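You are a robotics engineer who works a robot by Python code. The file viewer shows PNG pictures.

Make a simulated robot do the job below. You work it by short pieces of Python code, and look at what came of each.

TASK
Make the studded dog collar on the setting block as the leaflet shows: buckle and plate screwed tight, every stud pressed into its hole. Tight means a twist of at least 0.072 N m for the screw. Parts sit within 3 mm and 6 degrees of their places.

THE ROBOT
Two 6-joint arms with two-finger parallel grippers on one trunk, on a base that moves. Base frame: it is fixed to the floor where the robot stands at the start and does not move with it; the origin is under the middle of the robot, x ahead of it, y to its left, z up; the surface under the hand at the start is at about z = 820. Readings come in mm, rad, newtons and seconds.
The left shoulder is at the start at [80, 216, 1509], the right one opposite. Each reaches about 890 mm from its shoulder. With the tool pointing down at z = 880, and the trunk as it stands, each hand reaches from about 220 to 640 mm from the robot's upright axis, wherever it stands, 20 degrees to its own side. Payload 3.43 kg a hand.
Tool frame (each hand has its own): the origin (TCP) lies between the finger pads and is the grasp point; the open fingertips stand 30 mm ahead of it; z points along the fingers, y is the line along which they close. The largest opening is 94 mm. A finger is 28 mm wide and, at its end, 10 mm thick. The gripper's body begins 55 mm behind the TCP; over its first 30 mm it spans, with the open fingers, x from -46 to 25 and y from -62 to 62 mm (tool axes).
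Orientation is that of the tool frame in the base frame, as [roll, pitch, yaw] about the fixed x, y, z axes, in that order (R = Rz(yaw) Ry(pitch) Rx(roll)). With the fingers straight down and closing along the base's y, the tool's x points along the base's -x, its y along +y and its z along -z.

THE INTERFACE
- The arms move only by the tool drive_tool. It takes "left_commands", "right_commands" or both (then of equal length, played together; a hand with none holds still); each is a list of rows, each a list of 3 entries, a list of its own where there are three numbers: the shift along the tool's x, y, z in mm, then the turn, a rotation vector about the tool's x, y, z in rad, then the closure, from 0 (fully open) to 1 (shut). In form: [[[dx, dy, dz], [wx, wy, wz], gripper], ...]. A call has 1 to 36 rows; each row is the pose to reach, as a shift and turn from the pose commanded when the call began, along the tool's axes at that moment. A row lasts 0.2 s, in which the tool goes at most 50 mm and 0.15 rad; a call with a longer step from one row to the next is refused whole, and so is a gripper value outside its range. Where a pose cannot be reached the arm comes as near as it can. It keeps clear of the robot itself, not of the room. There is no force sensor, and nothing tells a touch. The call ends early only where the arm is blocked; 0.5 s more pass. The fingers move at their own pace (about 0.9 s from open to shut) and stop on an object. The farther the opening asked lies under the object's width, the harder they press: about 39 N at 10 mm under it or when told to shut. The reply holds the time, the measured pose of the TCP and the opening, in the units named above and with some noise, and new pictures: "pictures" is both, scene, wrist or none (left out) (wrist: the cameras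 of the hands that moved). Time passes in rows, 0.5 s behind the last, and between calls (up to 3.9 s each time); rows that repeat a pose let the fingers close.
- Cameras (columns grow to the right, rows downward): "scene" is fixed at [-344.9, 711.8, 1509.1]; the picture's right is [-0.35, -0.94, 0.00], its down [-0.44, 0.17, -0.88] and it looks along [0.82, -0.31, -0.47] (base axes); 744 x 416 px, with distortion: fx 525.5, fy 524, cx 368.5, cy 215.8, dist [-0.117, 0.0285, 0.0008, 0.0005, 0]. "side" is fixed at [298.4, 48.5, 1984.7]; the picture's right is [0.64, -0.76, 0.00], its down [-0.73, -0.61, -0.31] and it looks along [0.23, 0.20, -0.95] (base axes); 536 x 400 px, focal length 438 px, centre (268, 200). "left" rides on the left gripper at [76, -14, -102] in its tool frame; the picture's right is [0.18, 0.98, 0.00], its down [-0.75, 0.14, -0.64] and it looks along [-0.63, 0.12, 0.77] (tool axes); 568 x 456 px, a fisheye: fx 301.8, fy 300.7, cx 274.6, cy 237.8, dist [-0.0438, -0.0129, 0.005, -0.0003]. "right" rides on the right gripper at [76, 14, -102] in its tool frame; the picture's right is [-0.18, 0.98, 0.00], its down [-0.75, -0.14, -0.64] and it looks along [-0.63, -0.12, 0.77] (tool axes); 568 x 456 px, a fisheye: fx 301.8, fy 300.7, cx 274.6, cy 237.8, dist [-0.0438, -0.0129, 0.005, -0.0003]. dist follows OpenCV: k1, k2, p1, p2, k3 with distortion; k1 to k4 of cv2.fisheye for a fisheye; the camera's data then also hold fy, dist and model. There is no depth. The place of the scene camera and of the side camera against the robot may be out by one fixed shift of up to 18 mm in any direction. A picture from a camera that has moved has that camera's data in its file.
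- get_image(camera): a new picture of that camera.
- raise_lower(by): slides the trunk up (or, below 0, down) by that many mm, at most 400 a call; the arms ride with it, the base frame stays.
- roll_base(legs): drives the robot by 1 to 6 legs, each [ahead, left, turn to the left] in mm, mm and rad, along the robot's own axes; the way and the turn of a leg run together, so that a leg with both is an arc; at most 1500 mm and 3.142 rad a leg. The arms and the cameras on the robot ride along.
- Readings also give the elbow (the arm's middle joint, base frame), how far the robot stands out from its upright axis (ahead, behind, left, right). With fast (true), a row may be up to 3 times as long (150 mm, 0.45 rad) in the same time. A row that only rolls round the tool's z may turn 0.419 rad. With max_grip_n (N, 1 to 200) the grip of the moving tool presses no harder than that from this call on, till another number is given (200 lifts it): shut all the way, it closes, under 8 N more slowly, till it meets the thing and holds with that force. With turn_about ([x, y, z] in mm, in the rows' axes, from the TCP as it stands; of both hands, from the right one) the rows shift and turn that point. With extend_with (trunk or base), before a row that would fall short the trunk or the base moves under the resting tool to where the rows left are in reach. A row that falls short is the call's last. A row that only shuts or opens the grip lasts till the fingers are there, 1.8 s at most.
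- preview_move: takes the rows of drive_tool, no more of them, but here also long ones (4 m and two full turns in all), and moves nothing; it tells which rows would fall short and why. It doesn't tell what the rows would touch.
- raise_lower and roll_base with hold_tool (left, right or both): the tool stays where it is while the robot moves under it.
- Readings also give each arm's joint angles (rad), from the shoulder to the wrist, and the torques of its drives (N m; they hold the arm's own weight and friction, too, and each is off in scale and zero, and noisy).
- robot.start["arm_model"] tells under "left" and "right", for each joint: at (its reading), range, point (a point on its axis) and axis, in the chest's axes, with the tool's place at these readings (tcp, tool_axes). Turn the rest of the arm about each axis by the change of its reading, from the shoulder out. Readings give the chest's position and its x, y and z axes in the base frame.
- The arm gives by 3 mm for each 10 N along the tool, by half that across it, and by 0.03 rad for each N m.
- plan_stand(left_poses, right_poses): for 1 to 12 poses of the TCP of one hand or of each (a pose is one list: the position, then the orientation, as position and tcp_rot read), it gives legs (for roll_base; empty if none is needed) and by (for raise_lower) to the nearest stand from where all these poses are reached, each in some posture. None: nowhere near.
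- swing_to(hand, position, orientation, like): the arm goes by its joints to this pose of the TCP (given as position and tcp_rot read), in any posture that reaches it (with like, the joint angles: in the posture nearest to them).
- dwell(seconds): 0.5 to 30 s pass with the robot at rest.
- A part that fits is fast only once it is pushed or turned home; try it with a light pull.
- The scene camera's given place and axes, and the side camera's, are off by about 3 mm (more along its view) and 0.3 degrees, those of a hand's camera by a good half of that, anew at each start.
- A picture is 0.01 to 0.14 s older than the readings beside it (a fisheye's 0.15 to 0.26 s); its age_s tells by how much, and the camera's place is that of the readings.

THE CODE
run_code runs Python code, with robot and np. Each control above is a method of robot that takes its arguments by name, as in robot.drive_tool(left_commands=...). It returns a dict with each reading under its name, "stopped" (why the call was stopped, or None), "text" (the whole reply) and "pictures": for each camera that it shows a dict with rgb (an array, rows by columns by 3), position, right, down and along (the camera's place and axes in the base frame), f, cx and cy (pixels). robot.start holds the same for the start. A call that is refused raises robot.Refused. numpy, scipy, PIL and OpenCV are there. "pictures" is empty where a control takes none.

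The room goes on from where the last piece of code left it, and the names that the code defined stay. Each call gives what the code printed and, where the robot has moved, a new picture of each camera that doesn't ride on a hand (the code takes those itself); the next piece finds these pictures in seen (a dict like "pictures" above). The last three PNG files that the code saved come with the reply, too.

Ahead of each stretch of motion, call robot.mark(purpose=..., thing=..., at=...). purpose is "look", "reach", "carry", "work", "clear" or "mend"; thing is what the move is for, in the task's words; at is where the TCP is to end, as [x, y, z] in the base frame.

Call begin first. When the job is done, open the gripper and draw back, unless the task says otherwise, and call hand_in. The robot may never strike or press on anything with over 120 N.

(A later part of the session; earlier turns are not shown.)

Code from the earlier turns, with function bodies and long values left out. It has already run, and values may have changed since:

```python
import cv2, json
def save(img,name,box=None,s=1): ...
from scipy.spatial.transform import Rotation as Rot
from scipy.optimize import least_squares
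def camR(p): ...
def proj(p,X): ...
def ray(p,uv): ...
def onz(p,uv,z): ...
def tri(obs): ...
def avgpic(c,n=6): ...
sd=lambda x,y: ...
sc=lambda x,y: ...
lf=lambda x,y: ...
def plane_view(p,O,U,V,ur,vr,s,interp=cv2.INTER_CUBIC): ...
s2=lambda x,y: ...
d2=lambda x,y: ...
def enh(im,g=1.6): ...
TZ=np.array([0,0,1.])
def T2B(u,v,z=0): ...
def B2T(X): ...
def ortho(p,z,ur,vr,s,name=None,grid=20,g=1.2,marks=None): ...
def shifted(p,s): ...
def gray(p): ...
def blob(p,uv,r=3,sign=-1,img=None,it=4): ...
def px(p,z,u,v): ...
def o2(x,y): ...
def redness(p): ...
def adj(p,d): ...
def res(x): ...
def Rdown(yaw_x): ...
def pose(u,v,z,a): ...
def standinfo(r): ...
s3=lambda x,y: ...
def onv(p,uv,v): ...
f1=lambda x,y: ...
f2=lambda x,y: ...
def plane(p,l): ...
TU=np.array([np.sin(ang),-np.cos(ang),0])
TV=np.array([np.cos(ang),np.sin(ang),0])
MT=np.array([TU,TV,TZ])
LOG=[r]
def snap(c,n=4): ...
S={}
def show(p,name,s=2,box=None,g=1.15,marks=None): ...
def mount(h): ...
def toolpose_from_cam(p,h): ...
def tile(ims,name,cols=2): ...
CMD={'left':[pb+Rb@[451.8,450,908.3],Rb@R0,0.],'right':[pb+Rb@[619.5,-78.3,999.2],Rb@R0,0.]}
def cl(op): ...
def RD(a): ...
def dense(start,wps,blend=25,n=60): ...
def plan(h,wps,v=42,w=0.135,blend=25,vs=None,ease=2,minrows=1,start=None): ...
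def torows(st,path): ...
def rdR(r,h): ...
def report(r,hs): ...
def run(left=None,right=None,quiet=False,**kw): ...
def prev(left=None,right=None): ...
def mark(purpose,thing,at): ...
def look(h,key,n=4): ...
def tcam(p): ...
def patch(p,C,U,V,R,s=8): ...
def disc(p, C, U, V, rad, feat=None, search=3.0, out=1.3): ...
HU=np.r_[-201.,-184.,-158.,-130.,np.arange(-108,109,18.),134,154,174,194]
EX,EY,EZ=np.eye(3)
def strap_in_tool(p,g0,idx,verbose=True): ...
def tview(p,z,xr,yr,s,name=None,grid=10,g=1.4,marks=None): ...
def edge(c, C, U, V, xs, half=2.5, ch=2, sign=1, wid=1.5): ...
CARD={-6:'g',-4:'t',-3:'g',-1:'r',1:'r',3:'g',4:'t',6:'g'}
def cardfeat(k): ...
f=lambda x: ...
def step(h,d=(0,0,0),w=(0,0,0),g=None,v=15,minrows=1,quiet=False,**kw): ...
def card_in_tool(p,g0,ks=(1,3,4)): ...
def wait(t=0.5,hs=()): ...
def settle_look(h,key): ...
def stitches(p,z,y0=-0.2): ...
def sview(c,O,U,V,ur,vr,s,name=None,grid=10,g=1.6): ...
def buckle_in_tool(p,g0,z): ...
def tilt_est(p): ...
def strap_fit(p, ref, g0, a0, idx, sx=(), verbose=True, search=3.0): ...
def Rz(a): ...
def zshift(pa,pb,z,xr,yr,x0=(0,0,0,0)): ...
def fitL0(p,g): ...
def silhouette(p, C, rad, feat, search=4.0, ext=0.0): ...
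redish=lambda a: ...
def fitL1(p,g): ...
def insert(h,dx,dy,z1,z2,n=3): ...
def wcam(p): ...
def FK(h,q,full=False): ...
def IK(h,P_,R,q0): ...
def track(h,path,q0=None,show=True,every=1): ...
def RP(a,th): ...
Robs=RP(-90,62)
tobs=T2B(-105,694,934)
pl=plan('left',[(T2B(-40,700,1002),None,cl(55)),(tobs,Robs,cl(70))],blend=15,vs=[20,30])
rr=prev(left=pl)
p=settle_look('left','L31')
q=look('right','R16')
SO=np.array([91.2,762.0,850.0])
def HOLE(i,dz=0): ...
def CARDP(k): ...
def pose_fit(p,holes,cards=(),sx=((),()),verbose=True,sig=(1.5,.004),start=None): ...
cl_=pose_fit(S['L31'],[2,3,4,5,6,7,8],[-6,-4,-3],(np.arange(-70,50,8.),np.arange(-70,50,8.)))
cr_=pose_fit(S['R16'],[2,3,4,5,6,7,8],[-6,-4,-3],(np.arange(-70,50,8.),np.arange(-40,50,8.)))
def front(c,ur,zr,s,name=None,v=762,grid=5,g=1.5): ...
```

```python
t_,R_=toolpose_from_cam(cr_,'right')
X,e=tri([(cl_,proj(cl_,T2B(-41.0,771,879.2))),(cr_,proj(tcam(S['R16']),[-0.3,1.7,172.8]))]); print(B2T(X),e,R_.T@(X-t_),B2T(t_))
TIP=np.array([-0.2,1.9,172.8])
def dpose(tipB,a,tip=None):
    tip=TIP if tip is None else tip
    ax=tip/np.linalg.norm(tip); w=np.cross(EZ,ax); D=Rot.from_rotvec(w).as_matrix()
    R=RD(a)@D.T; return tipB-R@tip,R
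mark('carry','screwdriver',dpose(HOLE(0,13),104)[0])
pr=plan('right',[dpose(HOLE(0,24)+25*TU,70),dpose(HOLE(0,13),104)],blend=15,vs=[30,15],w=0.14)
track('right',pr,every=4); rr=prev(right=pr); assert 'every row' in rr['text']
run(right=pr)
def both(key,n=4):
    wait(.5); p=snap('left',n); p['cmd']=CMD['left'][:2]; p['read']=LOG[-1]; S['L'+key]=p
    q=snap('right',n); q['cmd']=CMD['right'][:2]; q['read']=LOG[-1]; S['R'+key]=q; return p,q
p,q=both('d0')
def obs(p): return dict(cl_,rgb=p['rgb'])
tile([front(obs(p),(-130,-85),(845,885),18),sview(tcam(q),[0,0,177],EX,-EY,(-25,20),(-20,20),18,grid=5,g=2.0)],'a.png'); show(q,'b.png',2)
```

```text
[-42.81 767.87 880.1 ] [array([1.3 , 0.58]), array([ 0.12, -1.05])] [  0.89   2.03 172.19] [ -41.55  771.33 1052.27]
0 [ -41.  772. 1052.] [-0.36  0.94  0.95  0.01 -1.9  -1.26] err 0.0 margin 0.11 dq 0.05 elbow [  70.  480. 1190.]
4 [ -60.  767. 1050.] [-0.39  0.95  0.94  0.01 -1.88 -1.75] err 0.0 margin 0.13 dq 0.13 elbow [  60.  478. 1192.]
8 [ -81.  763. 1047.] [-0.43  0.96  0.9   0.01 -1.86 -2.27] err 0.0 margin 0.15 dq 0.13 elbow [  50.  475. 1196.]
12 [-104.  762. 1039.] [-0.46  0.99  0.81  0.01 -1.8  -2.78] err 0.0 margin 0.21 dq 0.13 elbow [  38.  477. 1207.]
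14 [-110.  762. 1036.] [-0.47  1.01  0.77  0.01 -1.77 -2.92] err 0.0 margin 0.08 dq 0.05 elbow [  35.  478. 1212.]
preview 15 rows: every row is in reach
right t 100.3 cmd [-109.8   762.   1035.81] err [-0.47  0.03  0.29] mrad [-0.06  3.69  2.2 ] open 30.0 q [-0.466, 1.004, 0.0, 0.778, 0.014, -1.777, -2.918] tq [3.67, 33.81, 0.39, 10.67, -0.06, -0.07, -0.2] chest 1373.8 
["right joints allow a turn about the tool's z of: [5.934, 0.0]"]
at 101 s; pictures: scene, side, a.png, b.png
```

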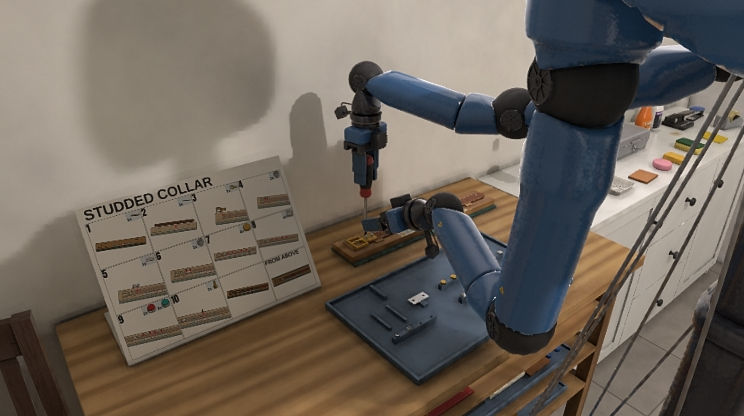

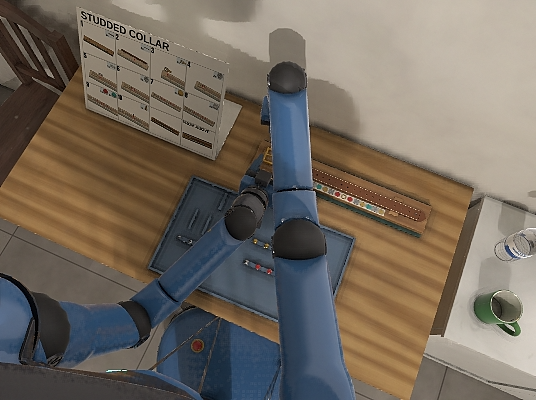

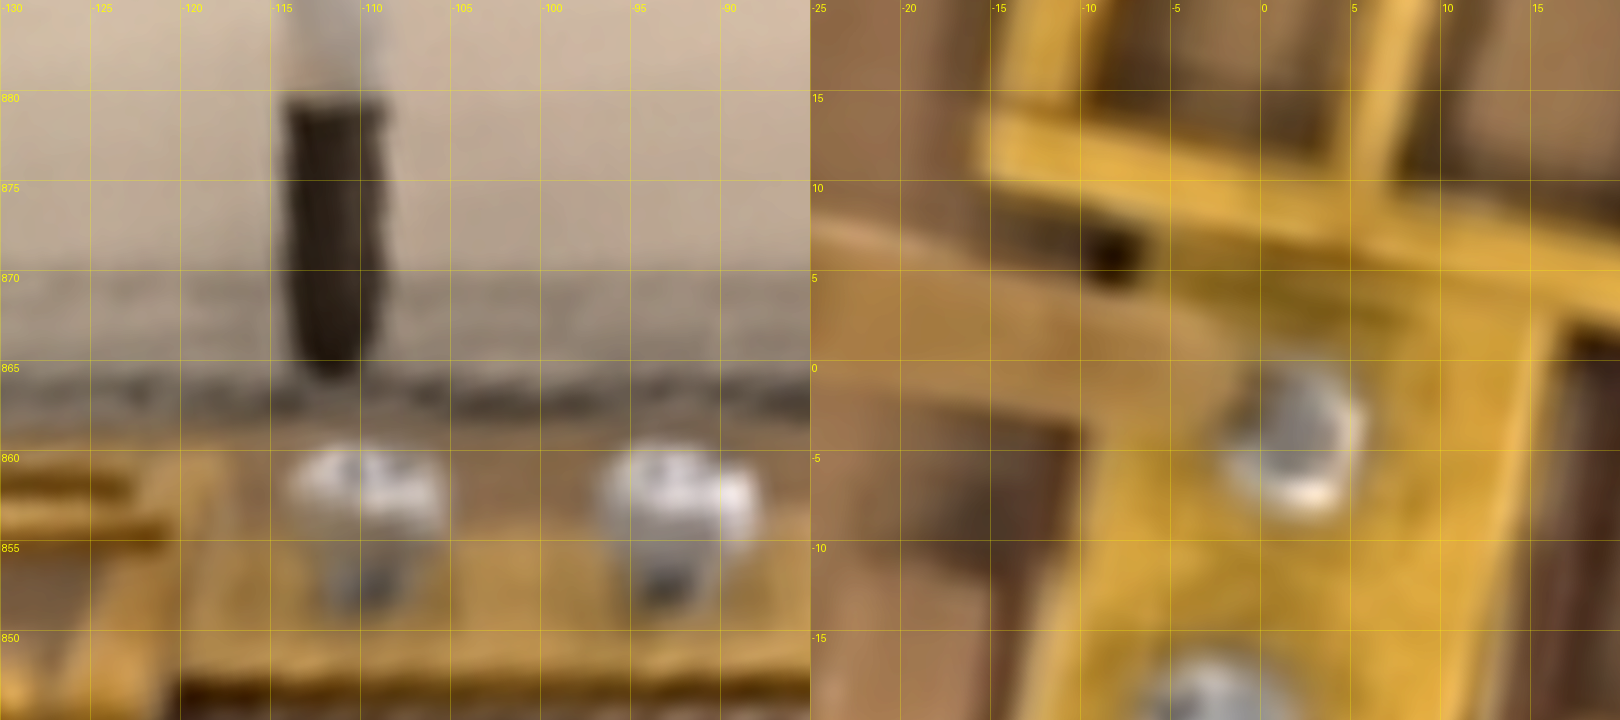

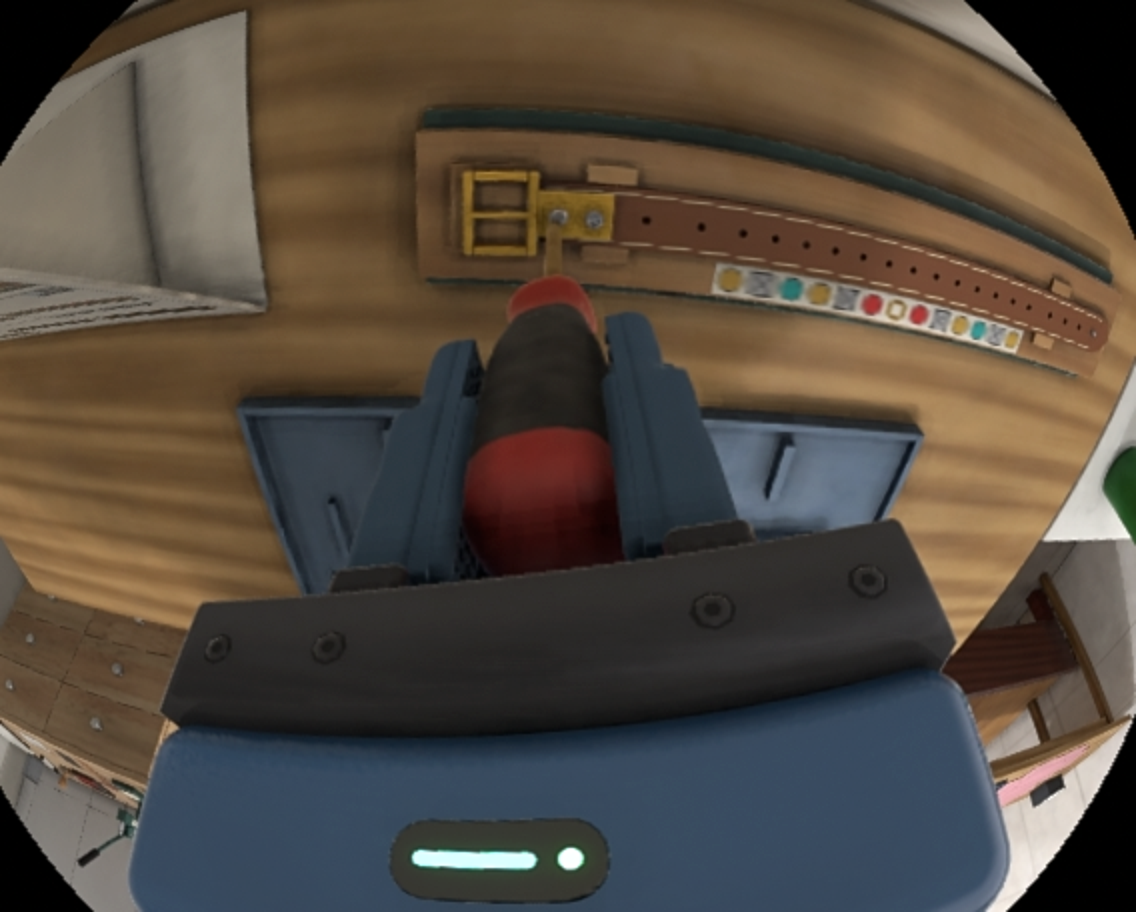

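```python
DT=HOLE(0,13)+1.9*TU+1.0*TV
def dmove(pts,**kw):   # list of (tip position, angle) rows
    return run(right=[list(dpose(t,a))+[CMD['right'][2]] for t,a in pts],**kw)
mark('work','screw',dpose(DT-[0,0,8],104)[0])
dmove([(DT-[0,0,z],104) for z in(1.5,3,5,6.5,8)]); DT=DT-[0,0,8]
p,q=both('d1'); report(LOG[-1],['right'])
def dview(p,q,u0=-110,name='a.png'): tile([front(obs(p),(u0-20,u0+25),(845,885),18),sview(tcam(q),[0,0,172],EX,-EY,(-25,20),(-20,20),18,grid=5,g=2.0)],name)
dview(p,q)
```

```text
right t 102.2 cmd [-107.9   763.   1027.81] err [-1.25 -1.41 -0.91] mrad [-1.99  3.21  0.19] open 30.0 q [-0.463, 1.0, 0.0, 0.763, 0.016, -1.759, -2.92] tq [3.15, 34.41, 0.71, 9.77, -0.21, 0.1, -0.24] chest 1373.8 
["right joints allow a turn about the tool's z of: [5.934, 0.0]"]
right t 102.7 cmd [-107.9   763.   1027.81] err [-1.25 -1.41 -0.91] mrad [-1.99  3.21  0.19] open 30.0 q [-0.463, 1.0, 0.0, 0.763, 0.016, -1.759, -2.92] tq [3.57, 33.76, 0.98, 10.0, -0.19, 0.04, -0.23] chest 1373.8
at 103 s; pictures: scene, side, a.png
```

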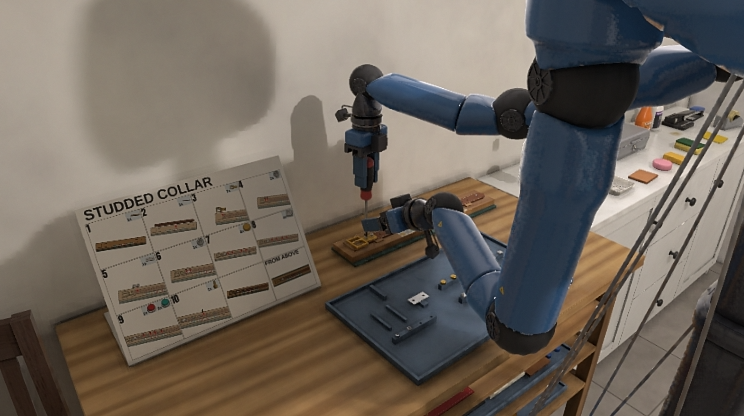

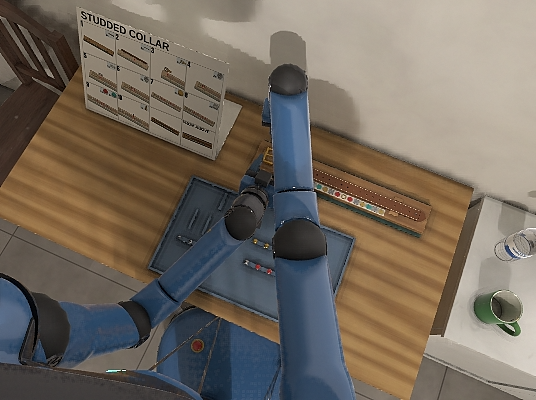

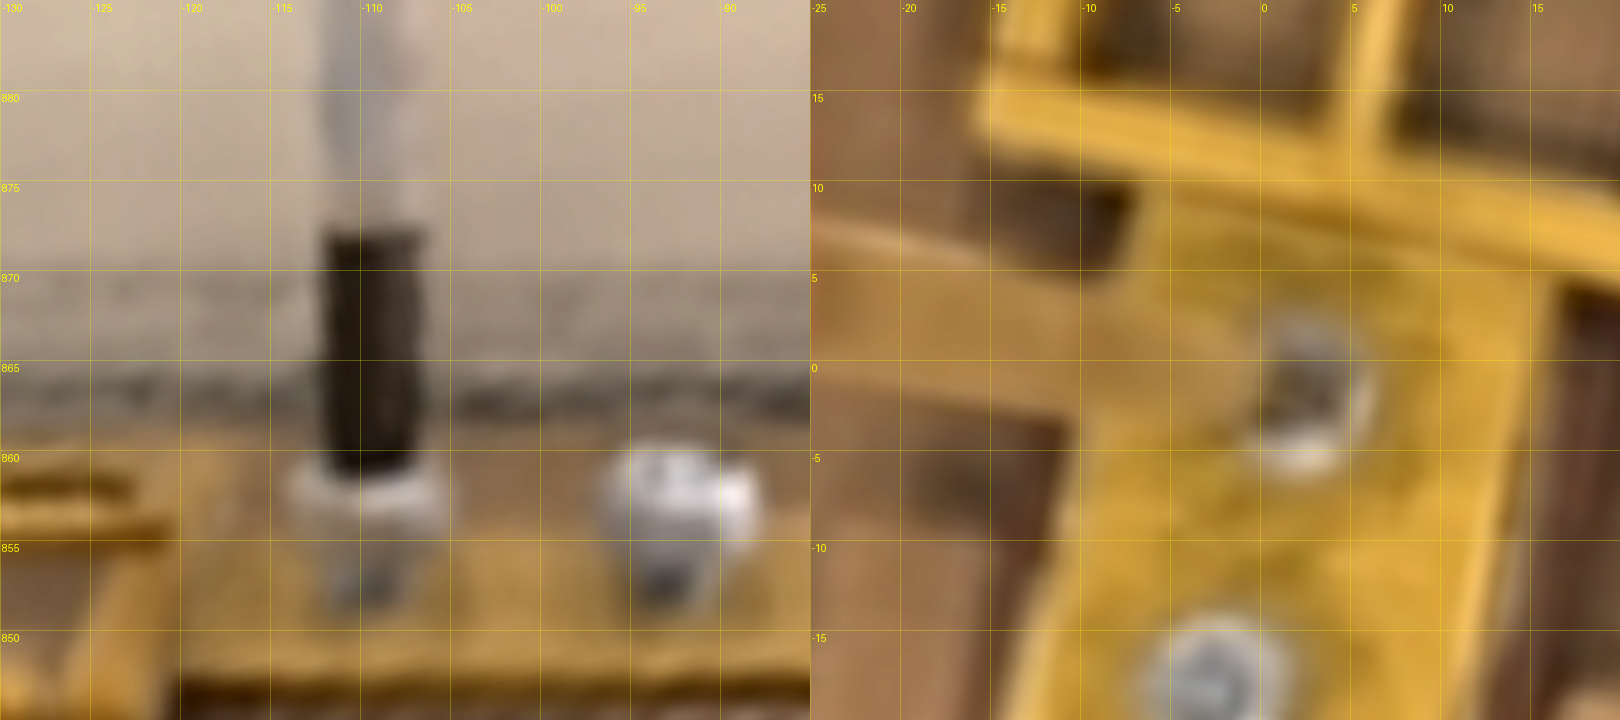

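```python
DA=104.
def dturn(deg,feed=0.,stepdeg=22.,**kw):
    global DT,DA
    n=max(1,int(np.ceil(abs(deg)/stepdeg))); f=np.arange(1,n+1)/n
    if n>=5:
        w=np.ones(n+1); w[0]=w[-1]=.5; f=np.cumsum(w)/w.sum()
    pts=[(DT-[0,0,feed*k],DA-deg*k) for k in f]
    try: r=dmove(pts,**kw)
    except robot.Refused as e:
        print('refused:',e); r=dmove(pts,fast=True,**kw)
    DT,DA=pts[-1]; return r
def dz(d,n=1,quiet=True):
    global DT
    pts=[(DT-np.array([0,0,d])*(k+1)/n,DA) for k in range(n)]; r=dmove(pts,quiet=quiet); DT=pts[-1][0]; return r
def junction(p,u0):
    c=obs(p); e=edge(c,T2B(u0,762,872),TU,TZ,[0.],half=14,ch=1,sign=1,wid=1.2); return 872+e[0,1]
dz(2.0,2,quiet=False)
dturn(168)
p,q=both('d2'); report(LOG[-1],['right']); dview(p,q)
print([junction(S[k],-109.5) for k in('Ld0','Ld1','Ld2')])
```

```text
right t 103.1 cmd [-107.9   763.   1025.81] err [-1.38 -1.48  0.99] mrad [-1.99  3.21  0.19] open 30.0 q [-0.463, 1.004, 0.0, 0.757, 0.016, -1.756, -2.92] tq [2.96, 30.82, 0.21, 8.17, -0.28, 0.25, -0.33] chest 1373.8 
["right joints allow a turn about the tool's z of: [5.934, 0.0]"]
right t 105.3 cmd [-107.9   763.   1025.81] err [-1.11 -0.93  0.59] mrad [1.81 5.78 0.35] open 30.0 q [-0.468, 1.004, 0.0, 0.752, -0.007, -1.752, 0.01] tq [3.93, 30.6, 0.96, 8.05, -0.21, -0.05, -0.25] chest 1373.7 
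["right joints allow a turn about the tool's z of: [2.967, -2.967]"]
right t 105.8 cmd [-107.9   763.   1025.81] err [-1.18 -0.81  0.59] mrad [1.81 5.78 0.35] open 30.0 q [-0.468, 1.004, 0.0, 0.752, -0.007, -1.752, 0.012] tq [4.07, 30.26, 0.83, 8.45, -0.3, -0.04, -0.25] chest 1373.7 
[np.float64(879.4181627541593), np.float64(871.9952708474652), np.float64(870.4045984094695)]
at 106 s; pictures: scene, side, a.png
```

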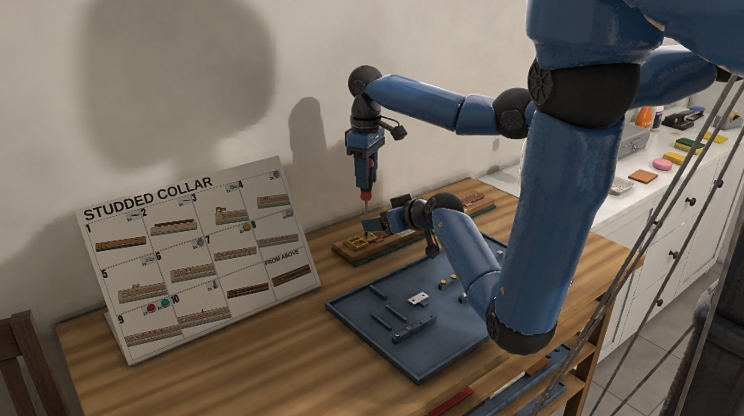

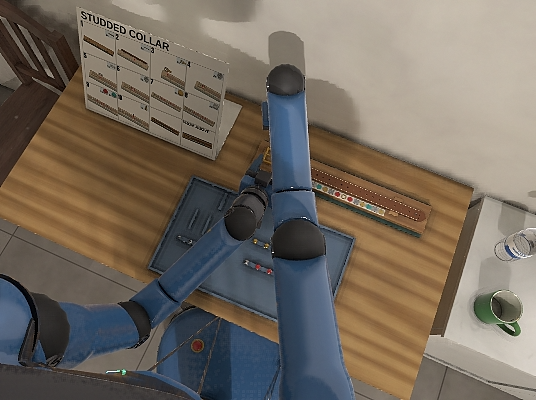

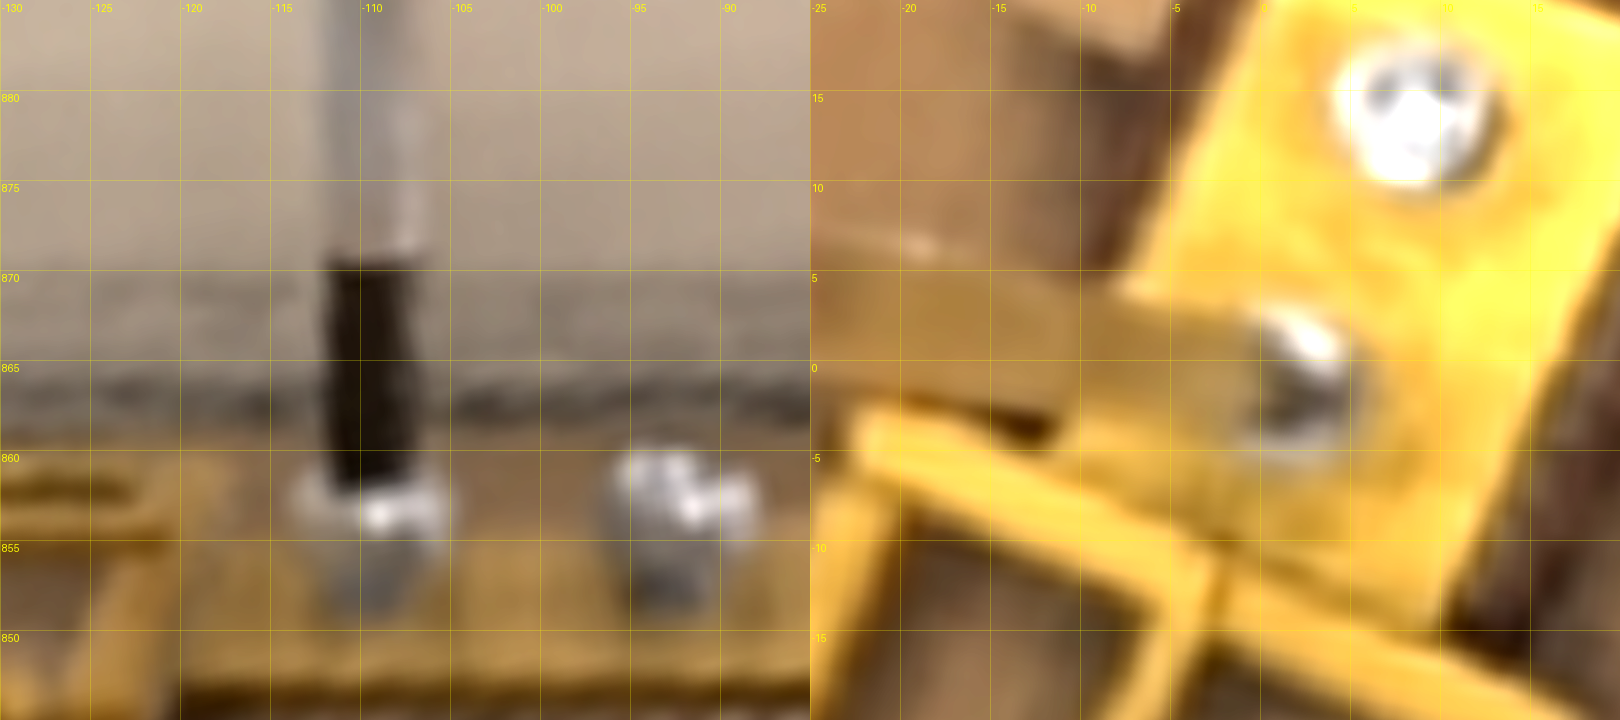

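```python
dturn(168)
p,q=both('d3'); report(LOG[-1],['right']); dview(p,q)
print(junction(p,-109.5))
def tooldepth(q,a):
    return strap_fit(q,0,[1.5,1.8,178],np.radians(a),[2,3,4,5,6],((),()),search=4)
for k,a in(('Rd1',104),('Rd2',-64),('Rd3',-232)):
    try: tooldepth(S[k],a)
    except Exception as e: print(e)
```

```text
right t 107.9 cmd [-107.9   763.   1025.81] err [-1.51 -0.19  0.99] mrad [-4.26 -1.3   1.31] open 30.0 q [-0.463, 1.012, 0.0, 0.735, 0.014, -1.751, 2.941] tq [3.48, 33.02, 1.02, 9.62, -0.2, -0.13, -0.29] chest 1373.2 
["right joints allow a turn about the tool's z of: [0.0, -5.934]"]
right t 108.4 cmd [-107.9   763.   1025.81] err [-1.54 -0.28  0.99] mrad [-2.68 -0.07  4.31] open 30.0 q [-0.463, 1.012, 0.0, 0.735, 0.012, -1.751, 2.937] tq [2.97, 33.03, 0.97, 9.7, -0.02, -0.06, -0.33] chest 1373.2 
870.2169825332965
strapfit ref 0 [  2.13   1.68 177.98] yaw -3.8 tilt [ 0.01 -0.05] holes [2, 3, 4, 5, 6] 0 rms 0.14
strapfit ref 0 [  1.9    1.98 176.64] yaw -0.2 tilt [-0.01  0.02] holes [2, 3, 4, 5, 6] 0 rms 0.16
strapfit ref 0 [  1.88   1.76 177.2 ] yaw 3.0 tilt [-0.04  0.05] holes [2, 3, 4, 5, 6] 0 rms 0.32
at 108 s; pictures: scene, side, a.png
```

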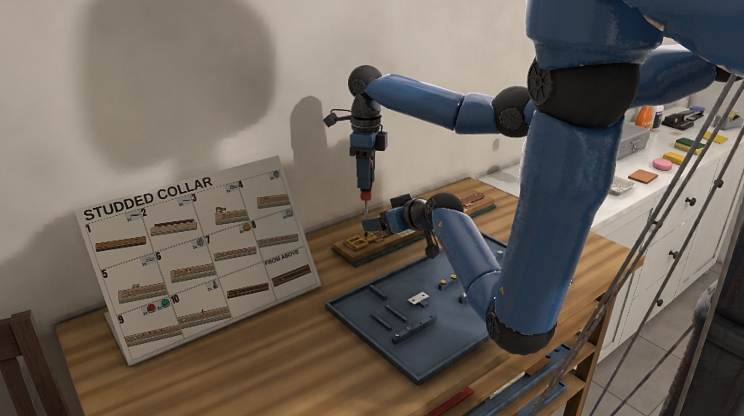

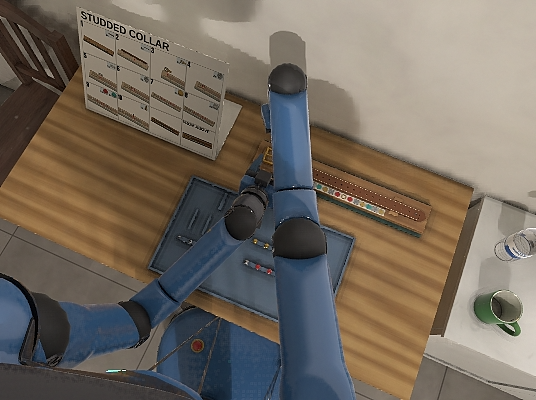

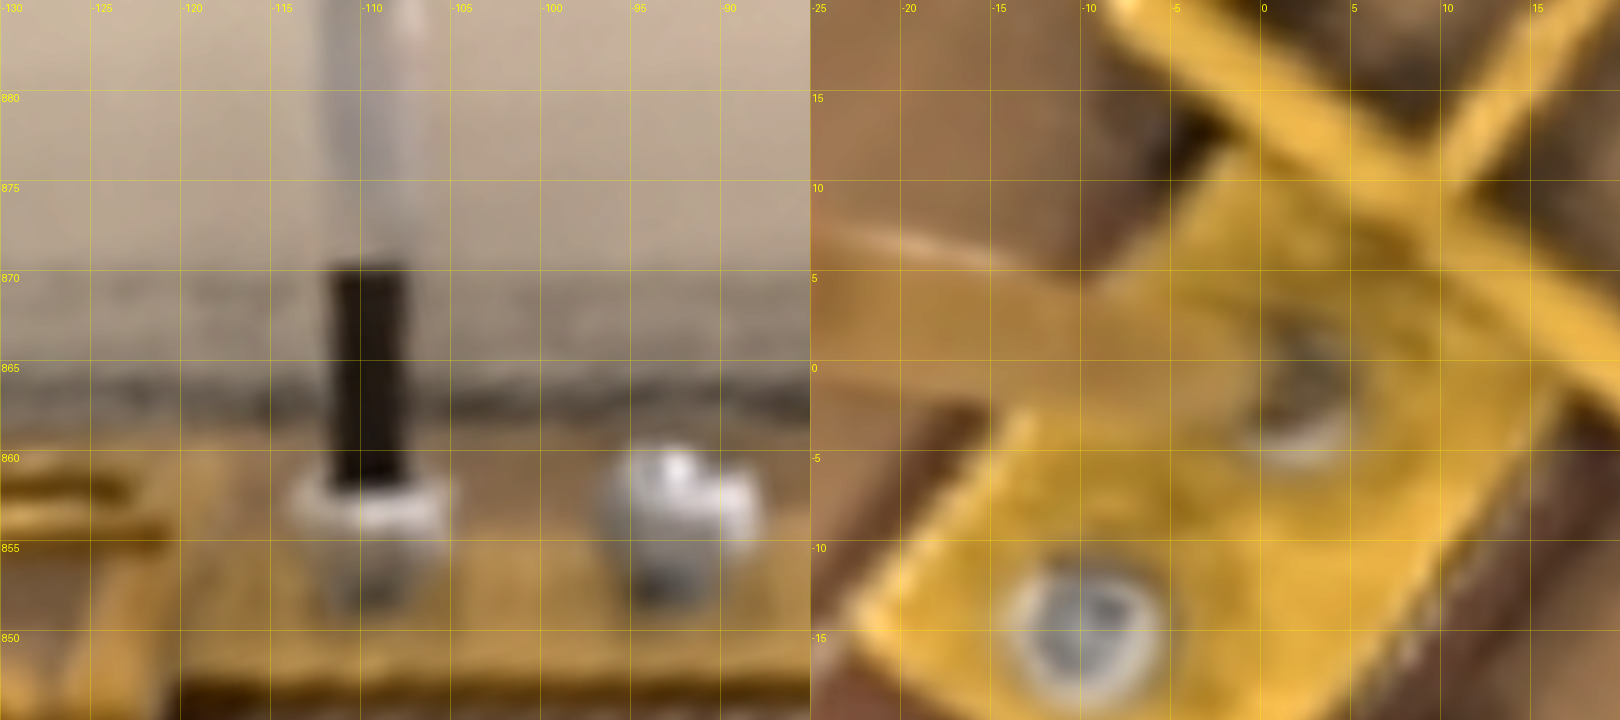

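```python
tile([front(obs(S[k]),(-135,-85),(845,1005),6.5,grid=10) for k in('Ld0','Ld1','Ld2','Ld3')],'a.png',4)
def align(ca,cb,ur,zr,feat=lambda a:a.astype(np.float32)@np.float32([.3,.5,.2]),x0=(0,0),s=4):
    A=feat(plane_view(ca,T2B(0,762,0),TU,TZ,ur,zr,s))
    def f(x):
        d=cv2.GaussianBlur(A-feat(plane_view(cb,T2B(x[0],762,x[1]),TU,TZ,ur,zr,s)),(0,0),2); return (d-d.mean()).ravel()
    x=np.array(x0,float)
    for it in range(15):
        r=f(x); J=np.stack([(f(x+e)-f(x-e))/.4 for e in np.eye(2)*.2],1); x=x-np.clip(np.linalg.lstsq(J,r,rcond=None)[0],-.7,.7)
    return x
rg=lambda a:a[...,0].astype(np.float32)-a[...,1]
for k in('Ld0','Ld2','Ld3'):
    print(k,'static',align(obs(S['Ld1']),obs(S[k]),(-165,-60),(828,849)),'collar',align(obs(S['Ld1']),obs(S[k]),(-128,-92),(948,972),rg,(-1.5,7) if k=='Ld0' else(0,-1)))
```

```text
Ld0 static [-0. -0.] collar [-2.01  7.23]
Ld2 static [-0.1  -0.23] collar [ 0.28 -1.9 ]
Ld3 static [-0.09 -0.12] collar [-0.17 -2.12]
at 108 s; pictures: a.png
```

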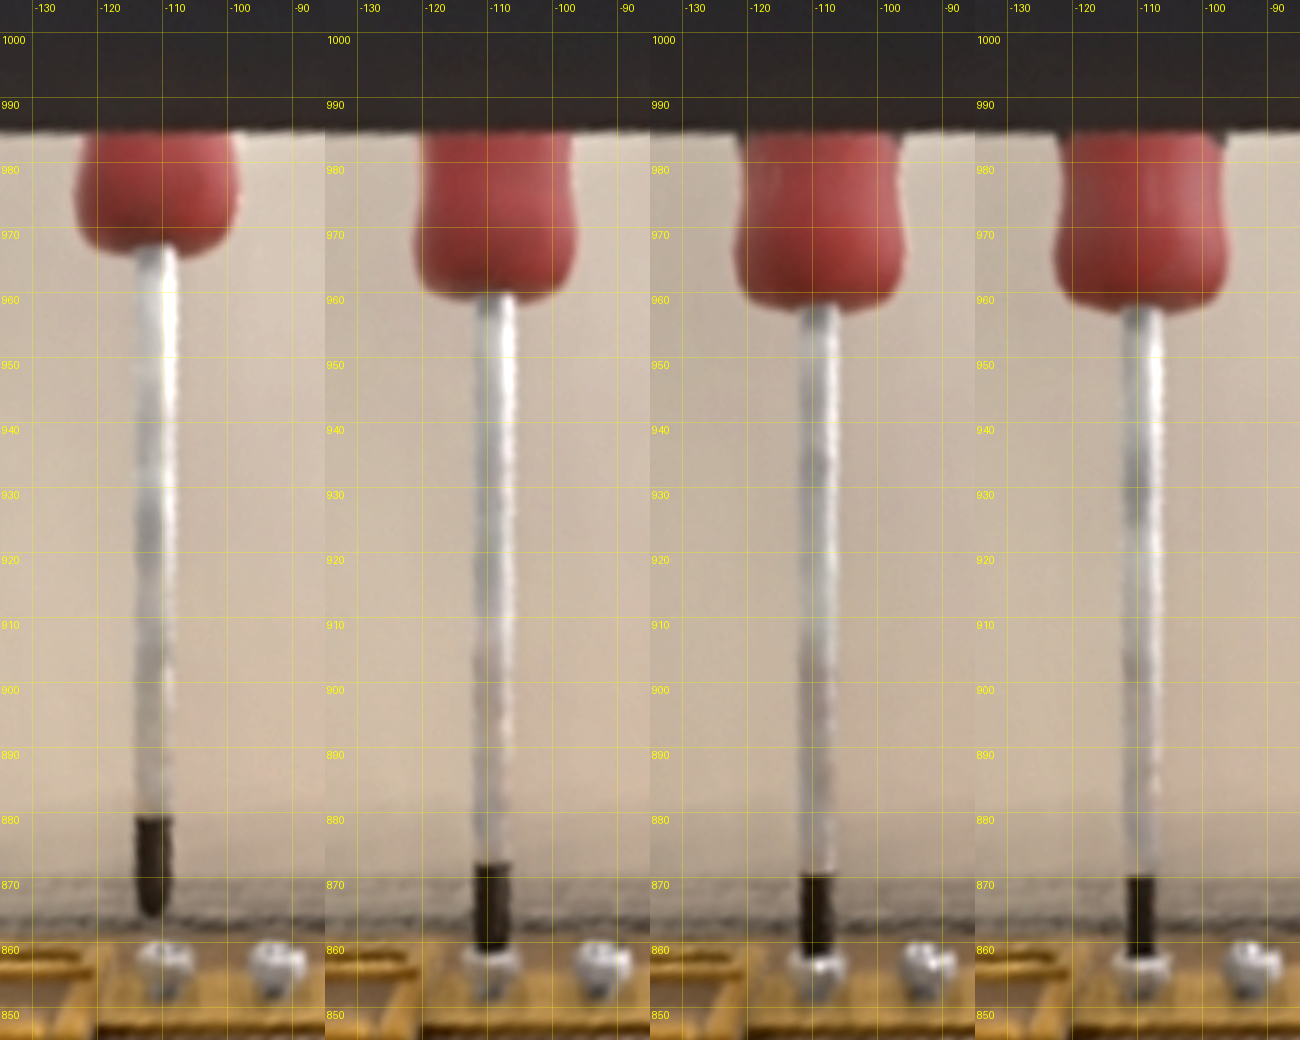

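```python
REF=S['Ld1']
def collar(p,u0=-109.6,guess=(0,-2)):
    st=align(obs(REF),obs(p),(-165,-125),(828,849))
    c=align(obs(REF),obs(p),(-128,-92),(948,972),rg,(guess[0]+u0+109.6,guess[1]))
    return c-st-[u0+109.6,0]
def rewind(deg,lift=5.,down=5.):
    global DT,DA
    n=int(np.ceil(deg/23.)); w=np.ones(n+1); w[0]=w[-1]=.5; f=np.cumsum(w)/w.sum()
    up=DT+[0,0,lift]
    pts=[(DT+[0,0,lift*.6],DA),(up,DA)]+[(up,DA+deg*k) for k in f]+[(up-[0,0,down*k],DA+deg) for k in(.35,.7,1)]
    r=dmove(pts); DT,DA=pts[-1]; return r
rewind(336,5.0,5.7)
p,q=both('d4'); print(collar(p)); dview(p,q)
```

```text
right t 112.7 cmd [-107.9   763.   1025.11] err [-1.08 -0.84  3.09] mrad [-1.51  1.27  2.19] open 30.0 q [-0.463, 1.009, 0.0, 0.742, 0.012, -1.749, -2.925] tq [3.64, 31.04, 1.02, 8.97, -0.12, -0.14, -0.2] chest 1372.8 
["right joints allow a turn about the tool's z of: [5.934, 0.0]"]
[-0.42 -1.19]
at 113 s; pictures: scene, side, a.png
```

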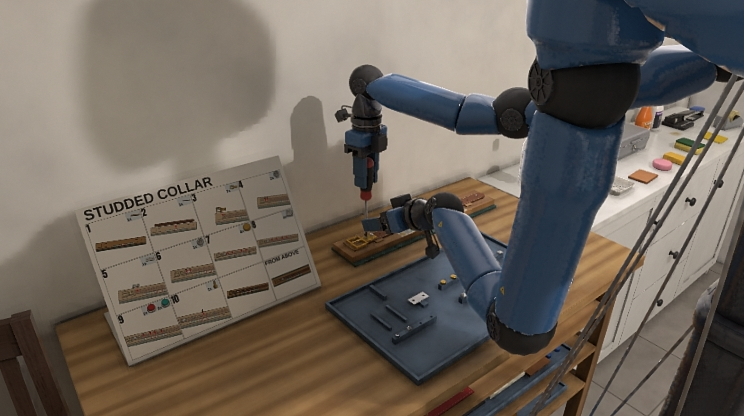

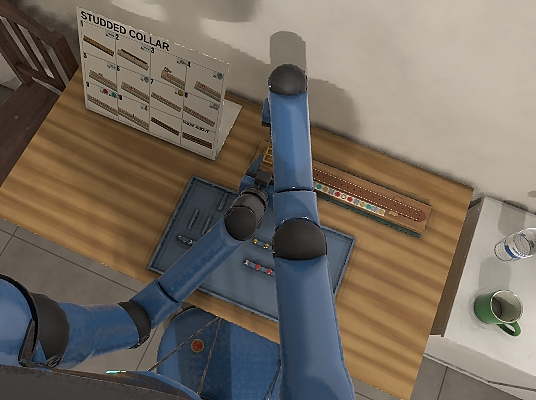

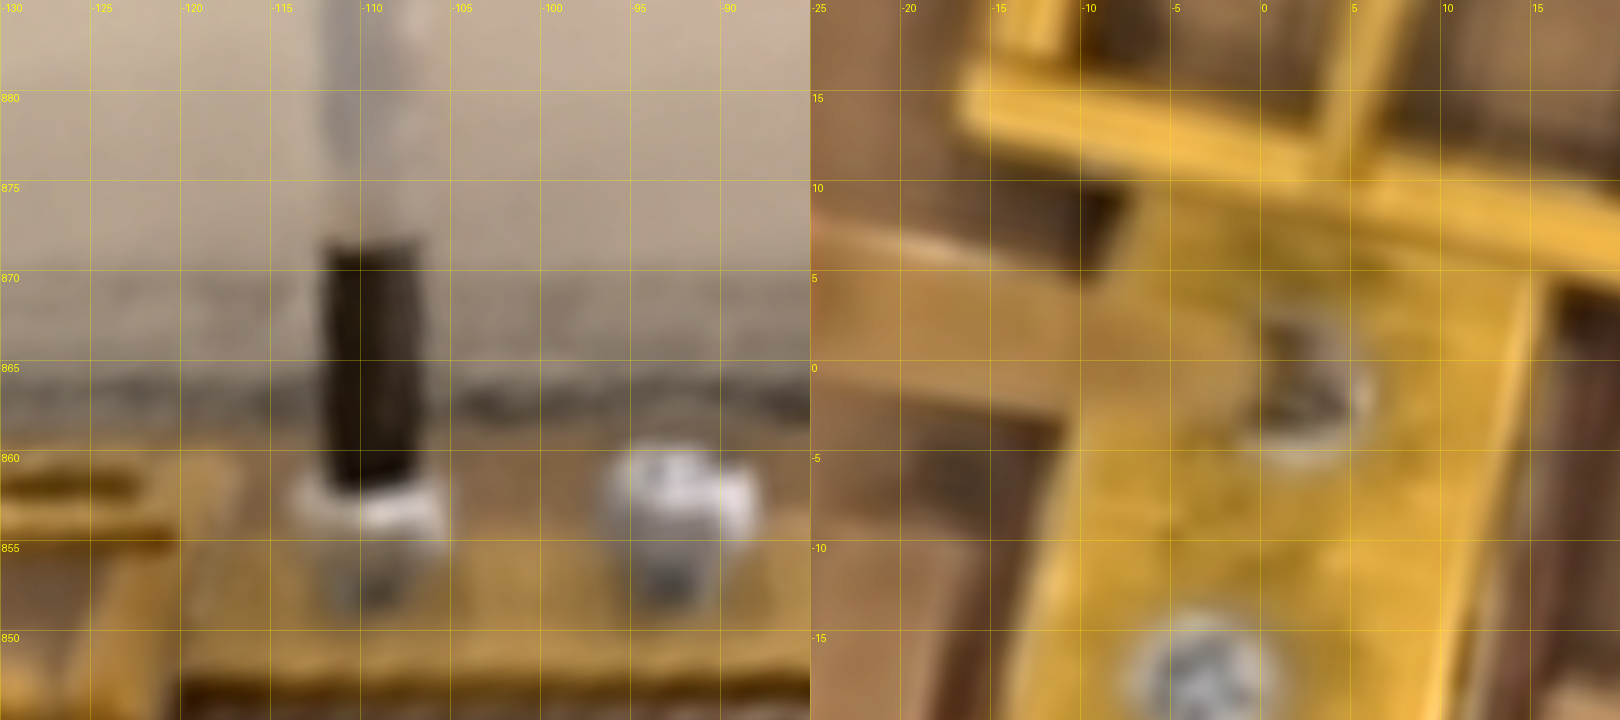

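```python
dturn(336,feed=1.0)
p,q=both('d5'); report(LOG[-1],['right']); print(collar(p,guess=(0,-2.5))); dview(p,q)
```

```text
right t 116.9 cmd [-107.9   763.   1024.11] err [-1.91 -0.48  1.39] mrad [ 4.33 -0.93 -0.7 ] open 30.0 q [-0.464, 1.009, 0.0, 0.735, 0.009, -1.744, 2.944] tq [2.53, 29.33, 1.44, 7.4, -0.19, 0.14, -0.24] chest 1372.7 
["right joints allow a turn about the tool's z of: [0.0, -5.934]"]
right t 117.4 cmd [-107.9   763.   1024.11] err [-1.98 -0.36  1.39] mrad [ 3.28  2.05 -0.69] open 30.0 q [-0.464, 1.011, 0.0, 0.735, 0.009, -1.745, 2.944] tq [3.41, 29.03, 0.75, 7.72, -0.06, 0.12, -0.21] chest 1372.7 
[-0.66 -2.98]
at 117 s; pictures: scene, side, a.png
```

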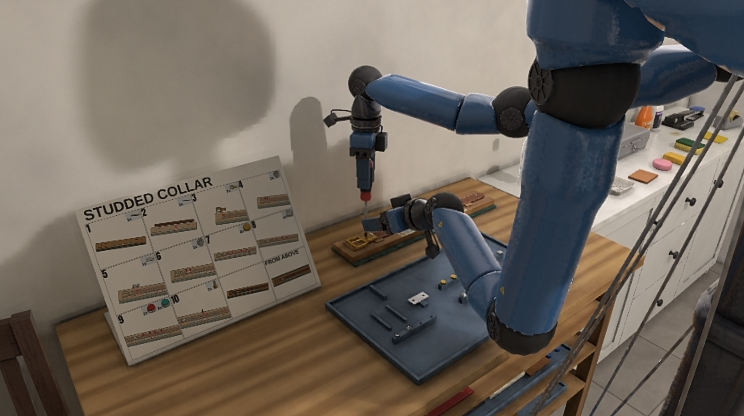

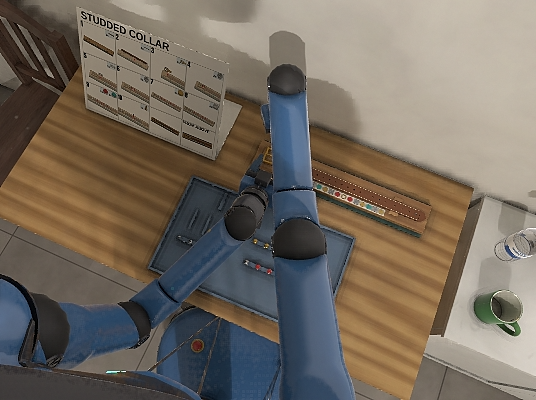

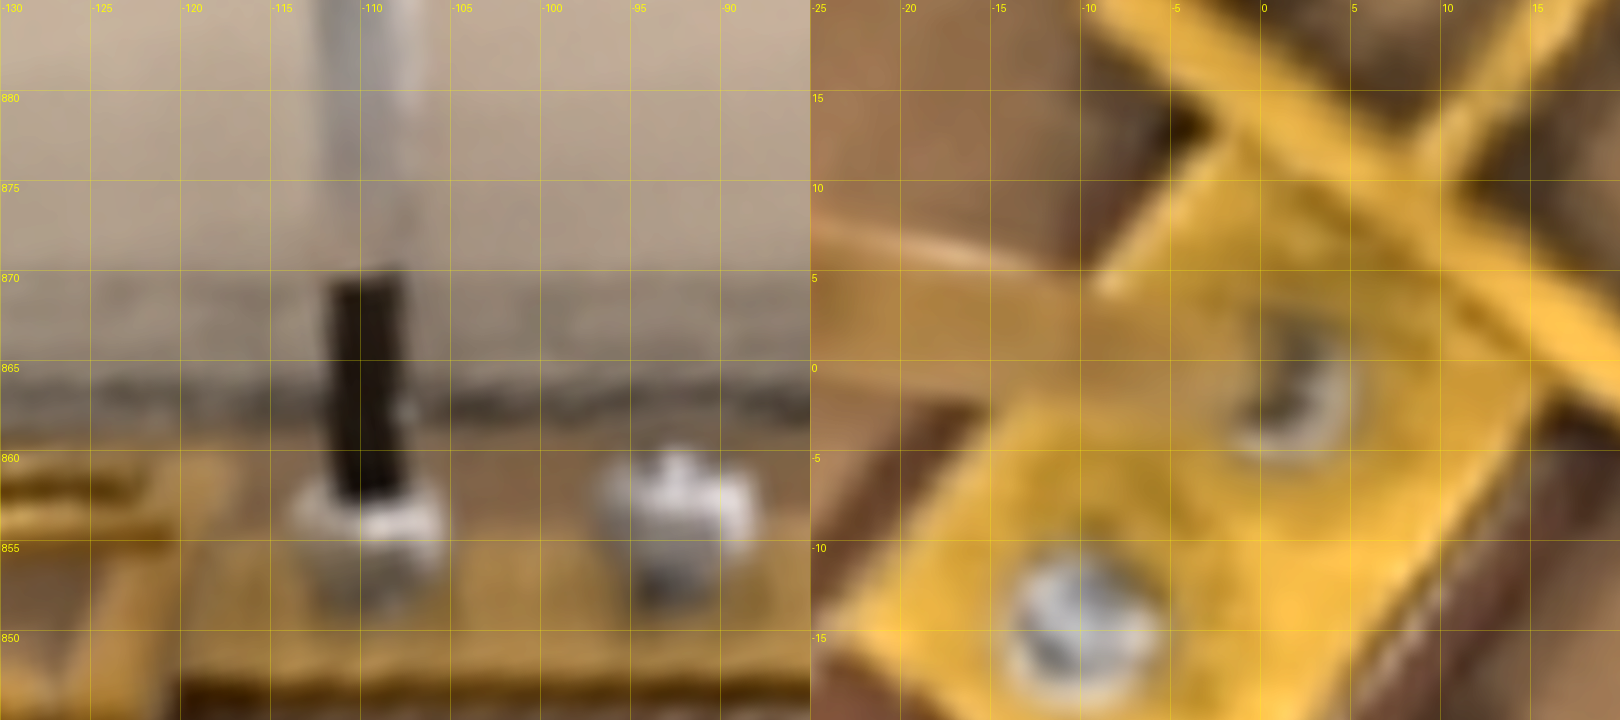

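```python
rewind(336,5.5,5.5)
p,q=both('d6'); c=collar(p,guess=(0,-2.2)); print(c)
assert c[1]<-1.4 and abs(c[0])<1.6
def tq7(n=1):
    v=[LOG[-1]['right_joint torques'][6]]
    for i in range(n): v.append(wait(.5)['right_joint torques'][6])
    return np.array(v)+0.245
dturn(200,feed=0.5,quiet=True); t=tq7(); p=snap('left'); print(DA,t,collar(p,guess=(0,-3.5)))
for k in range(3):
    if np.abs(t.mean())>.06: break
    dturn(45,feed=0.12,quiet=True); t=tq7(); p=snap('left'); print(DA,t,collar(p,guess=(0,-3.7)))
q=snap('right'); dview(p,q); report(LOG[-1],['right'])
```

```text
right t 121.7 cmd [-107.9   763.   1024.11] err [-1.32 -0.24  3.39] mrad [2.86 0.3  3.19] open 30.0 q [-0.464, 1.002, 0.0, 0.754, 0.01, -1.751, -2.925] tq [3.43, 31.17, 0.56, 7.66, -0.22, -0.17, -0.31] chest 1372.8 
["right joints allow a turn about the tool's z of: [5.934, 0.0]"]
[-0.53 -1.85]
["right joints allow a turn about the tool's z of: [2.443, -3.491]"]
-96.0 [0.01 0.01] [-1.1  -3.01]
["right joints allow a turn about the tool's z of: [1.571, -4.363]"]
-141.0 [-0.01 -0.07] [-0.74 -3.26]
["right joints allow a turn about the tool's z of: [0.873, -5.061]"]
-186.0 [-0.09 -0.02] [-0.52 -3.24]
["right joints allow a turn about the tool's z of: [0.0, -5.934]"]
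-231.0 [-0.02  0.02] [-0.3  -3.29]
right t 129.9 cmd [-107.9   763.   1023.25] err [-1.66  0.38  2.05] mrad [0.28 1.   0.86] open 30.0 q [-0.463, 1.011, 0.0, 0.733, 0.012, -1.744, 2.925] tq [3.02, 30.21, 0.64, 8.28, 0.08, 0.07, -0.22] chest 1372.7
at 130 s; pictures: scene, side, a.png
```

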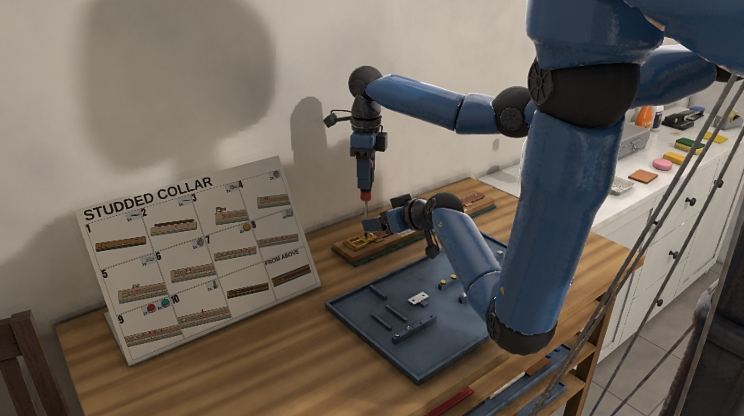

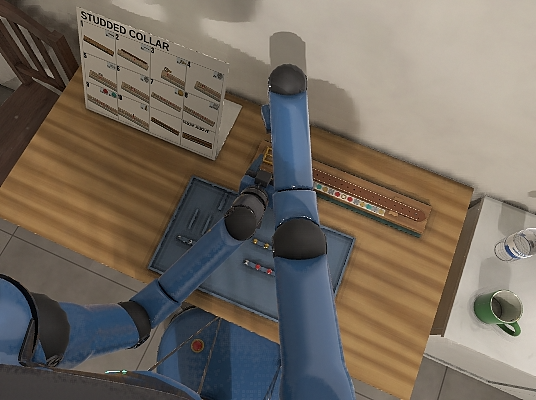

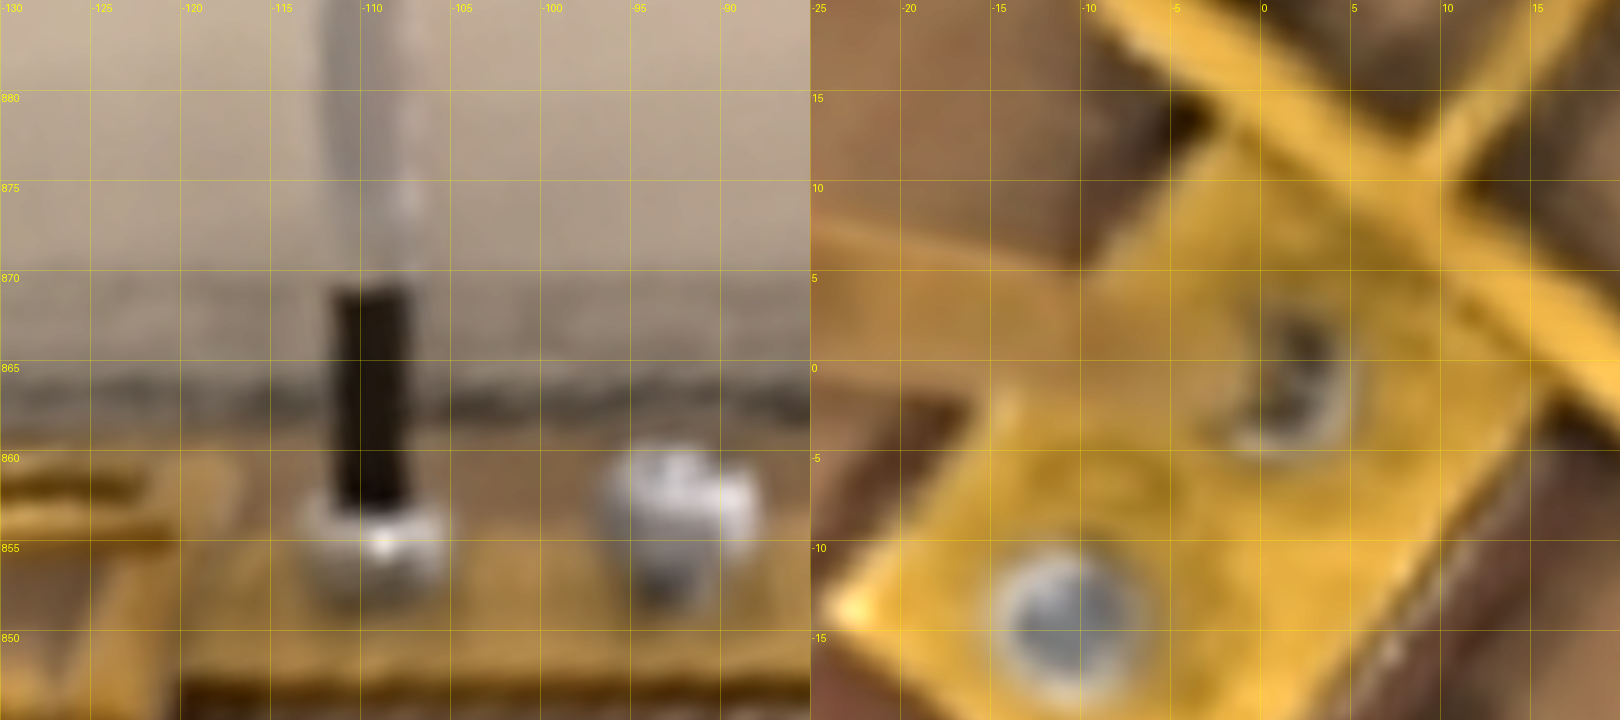

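```python
rewind(335,5.5,5.8)
p,q=both('d7'); c=collar(p,guess=(0,-2.5)); print(c)
assert c[1]<-1.9 and abs(c[0])<1.6
for d in(110,45,45,45,45,45):
    dturn(d,feed=d/450,quiet=True); t=tq7(); p=snap('left'); print(DA,t,collar(p,guess=(0,-3.7)),LOG[-1]['right_joint torques'][1],LOG[-1]['right_joint angles'][6])
    if t.mean()>.065: break
q=snap('right'); dview(p,q); report(LOG[-1],['right'])
```

```text
right t 134.2 cmd [-107.9   763.   1022.95] err [-1.31  0.48  3.05] mrad [-1.27  0.3  -0.81] open 30.0 q [-0.463, 1.005, 0.0, 0.745, 0.012, -1.745, -2.922] tq [4.06, 29.1, 0.89, 7.59, -0.09, -0.06, -0.39] chest 1372.8 
["right joints allow a turn about the tool's z of: [5.934, 0.0]"]
[-0.32 -2.53]
["right joints allow a turn about the tool's z of: [4.014, -1.92]"]
-6.0 [ 0.01 -0.04] [-0.61 -3.48] 28.56 -1.002
["right joints allow a turn about the tool's z of: [3.142, -2.793]"]
-51.0 [-0.09 -0.02] [-0.19 -3.44] 30.33 -0.216
["right joints allow a turn about the tool's z of: [2.443, -3.491]"]
-96.0 [-0.05 -0.02] [-1.21 -3.51] 28.86 0.571
["right joints allow a turn about the tool's z of: [1.571, -4.363]"]
-141.0 [-0.03  0.01] [-1.08 -4.18] 28.59 1.354
["right joints allow a turn about the tool's z of: [0.873, -5.061]"]
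-186.0 [0.1  0.04] [-0.62 -3.95] 28.52 2.136
right t 143.0 cmd [-107.9   763.   1022.31] err [-0.95 -0.04  2.19] mrad [5.77 3.27 3.44] open 30.0 q [-0.463, 1.011, 0.0, 0.73, 0.009, -1.744, 2.136] tq [3.42, 28.52, 0.97, 7.4, -0.21, -0.02, -0.2] chest 1372.7
at 143 s; pictures: scene, side, a.png
```

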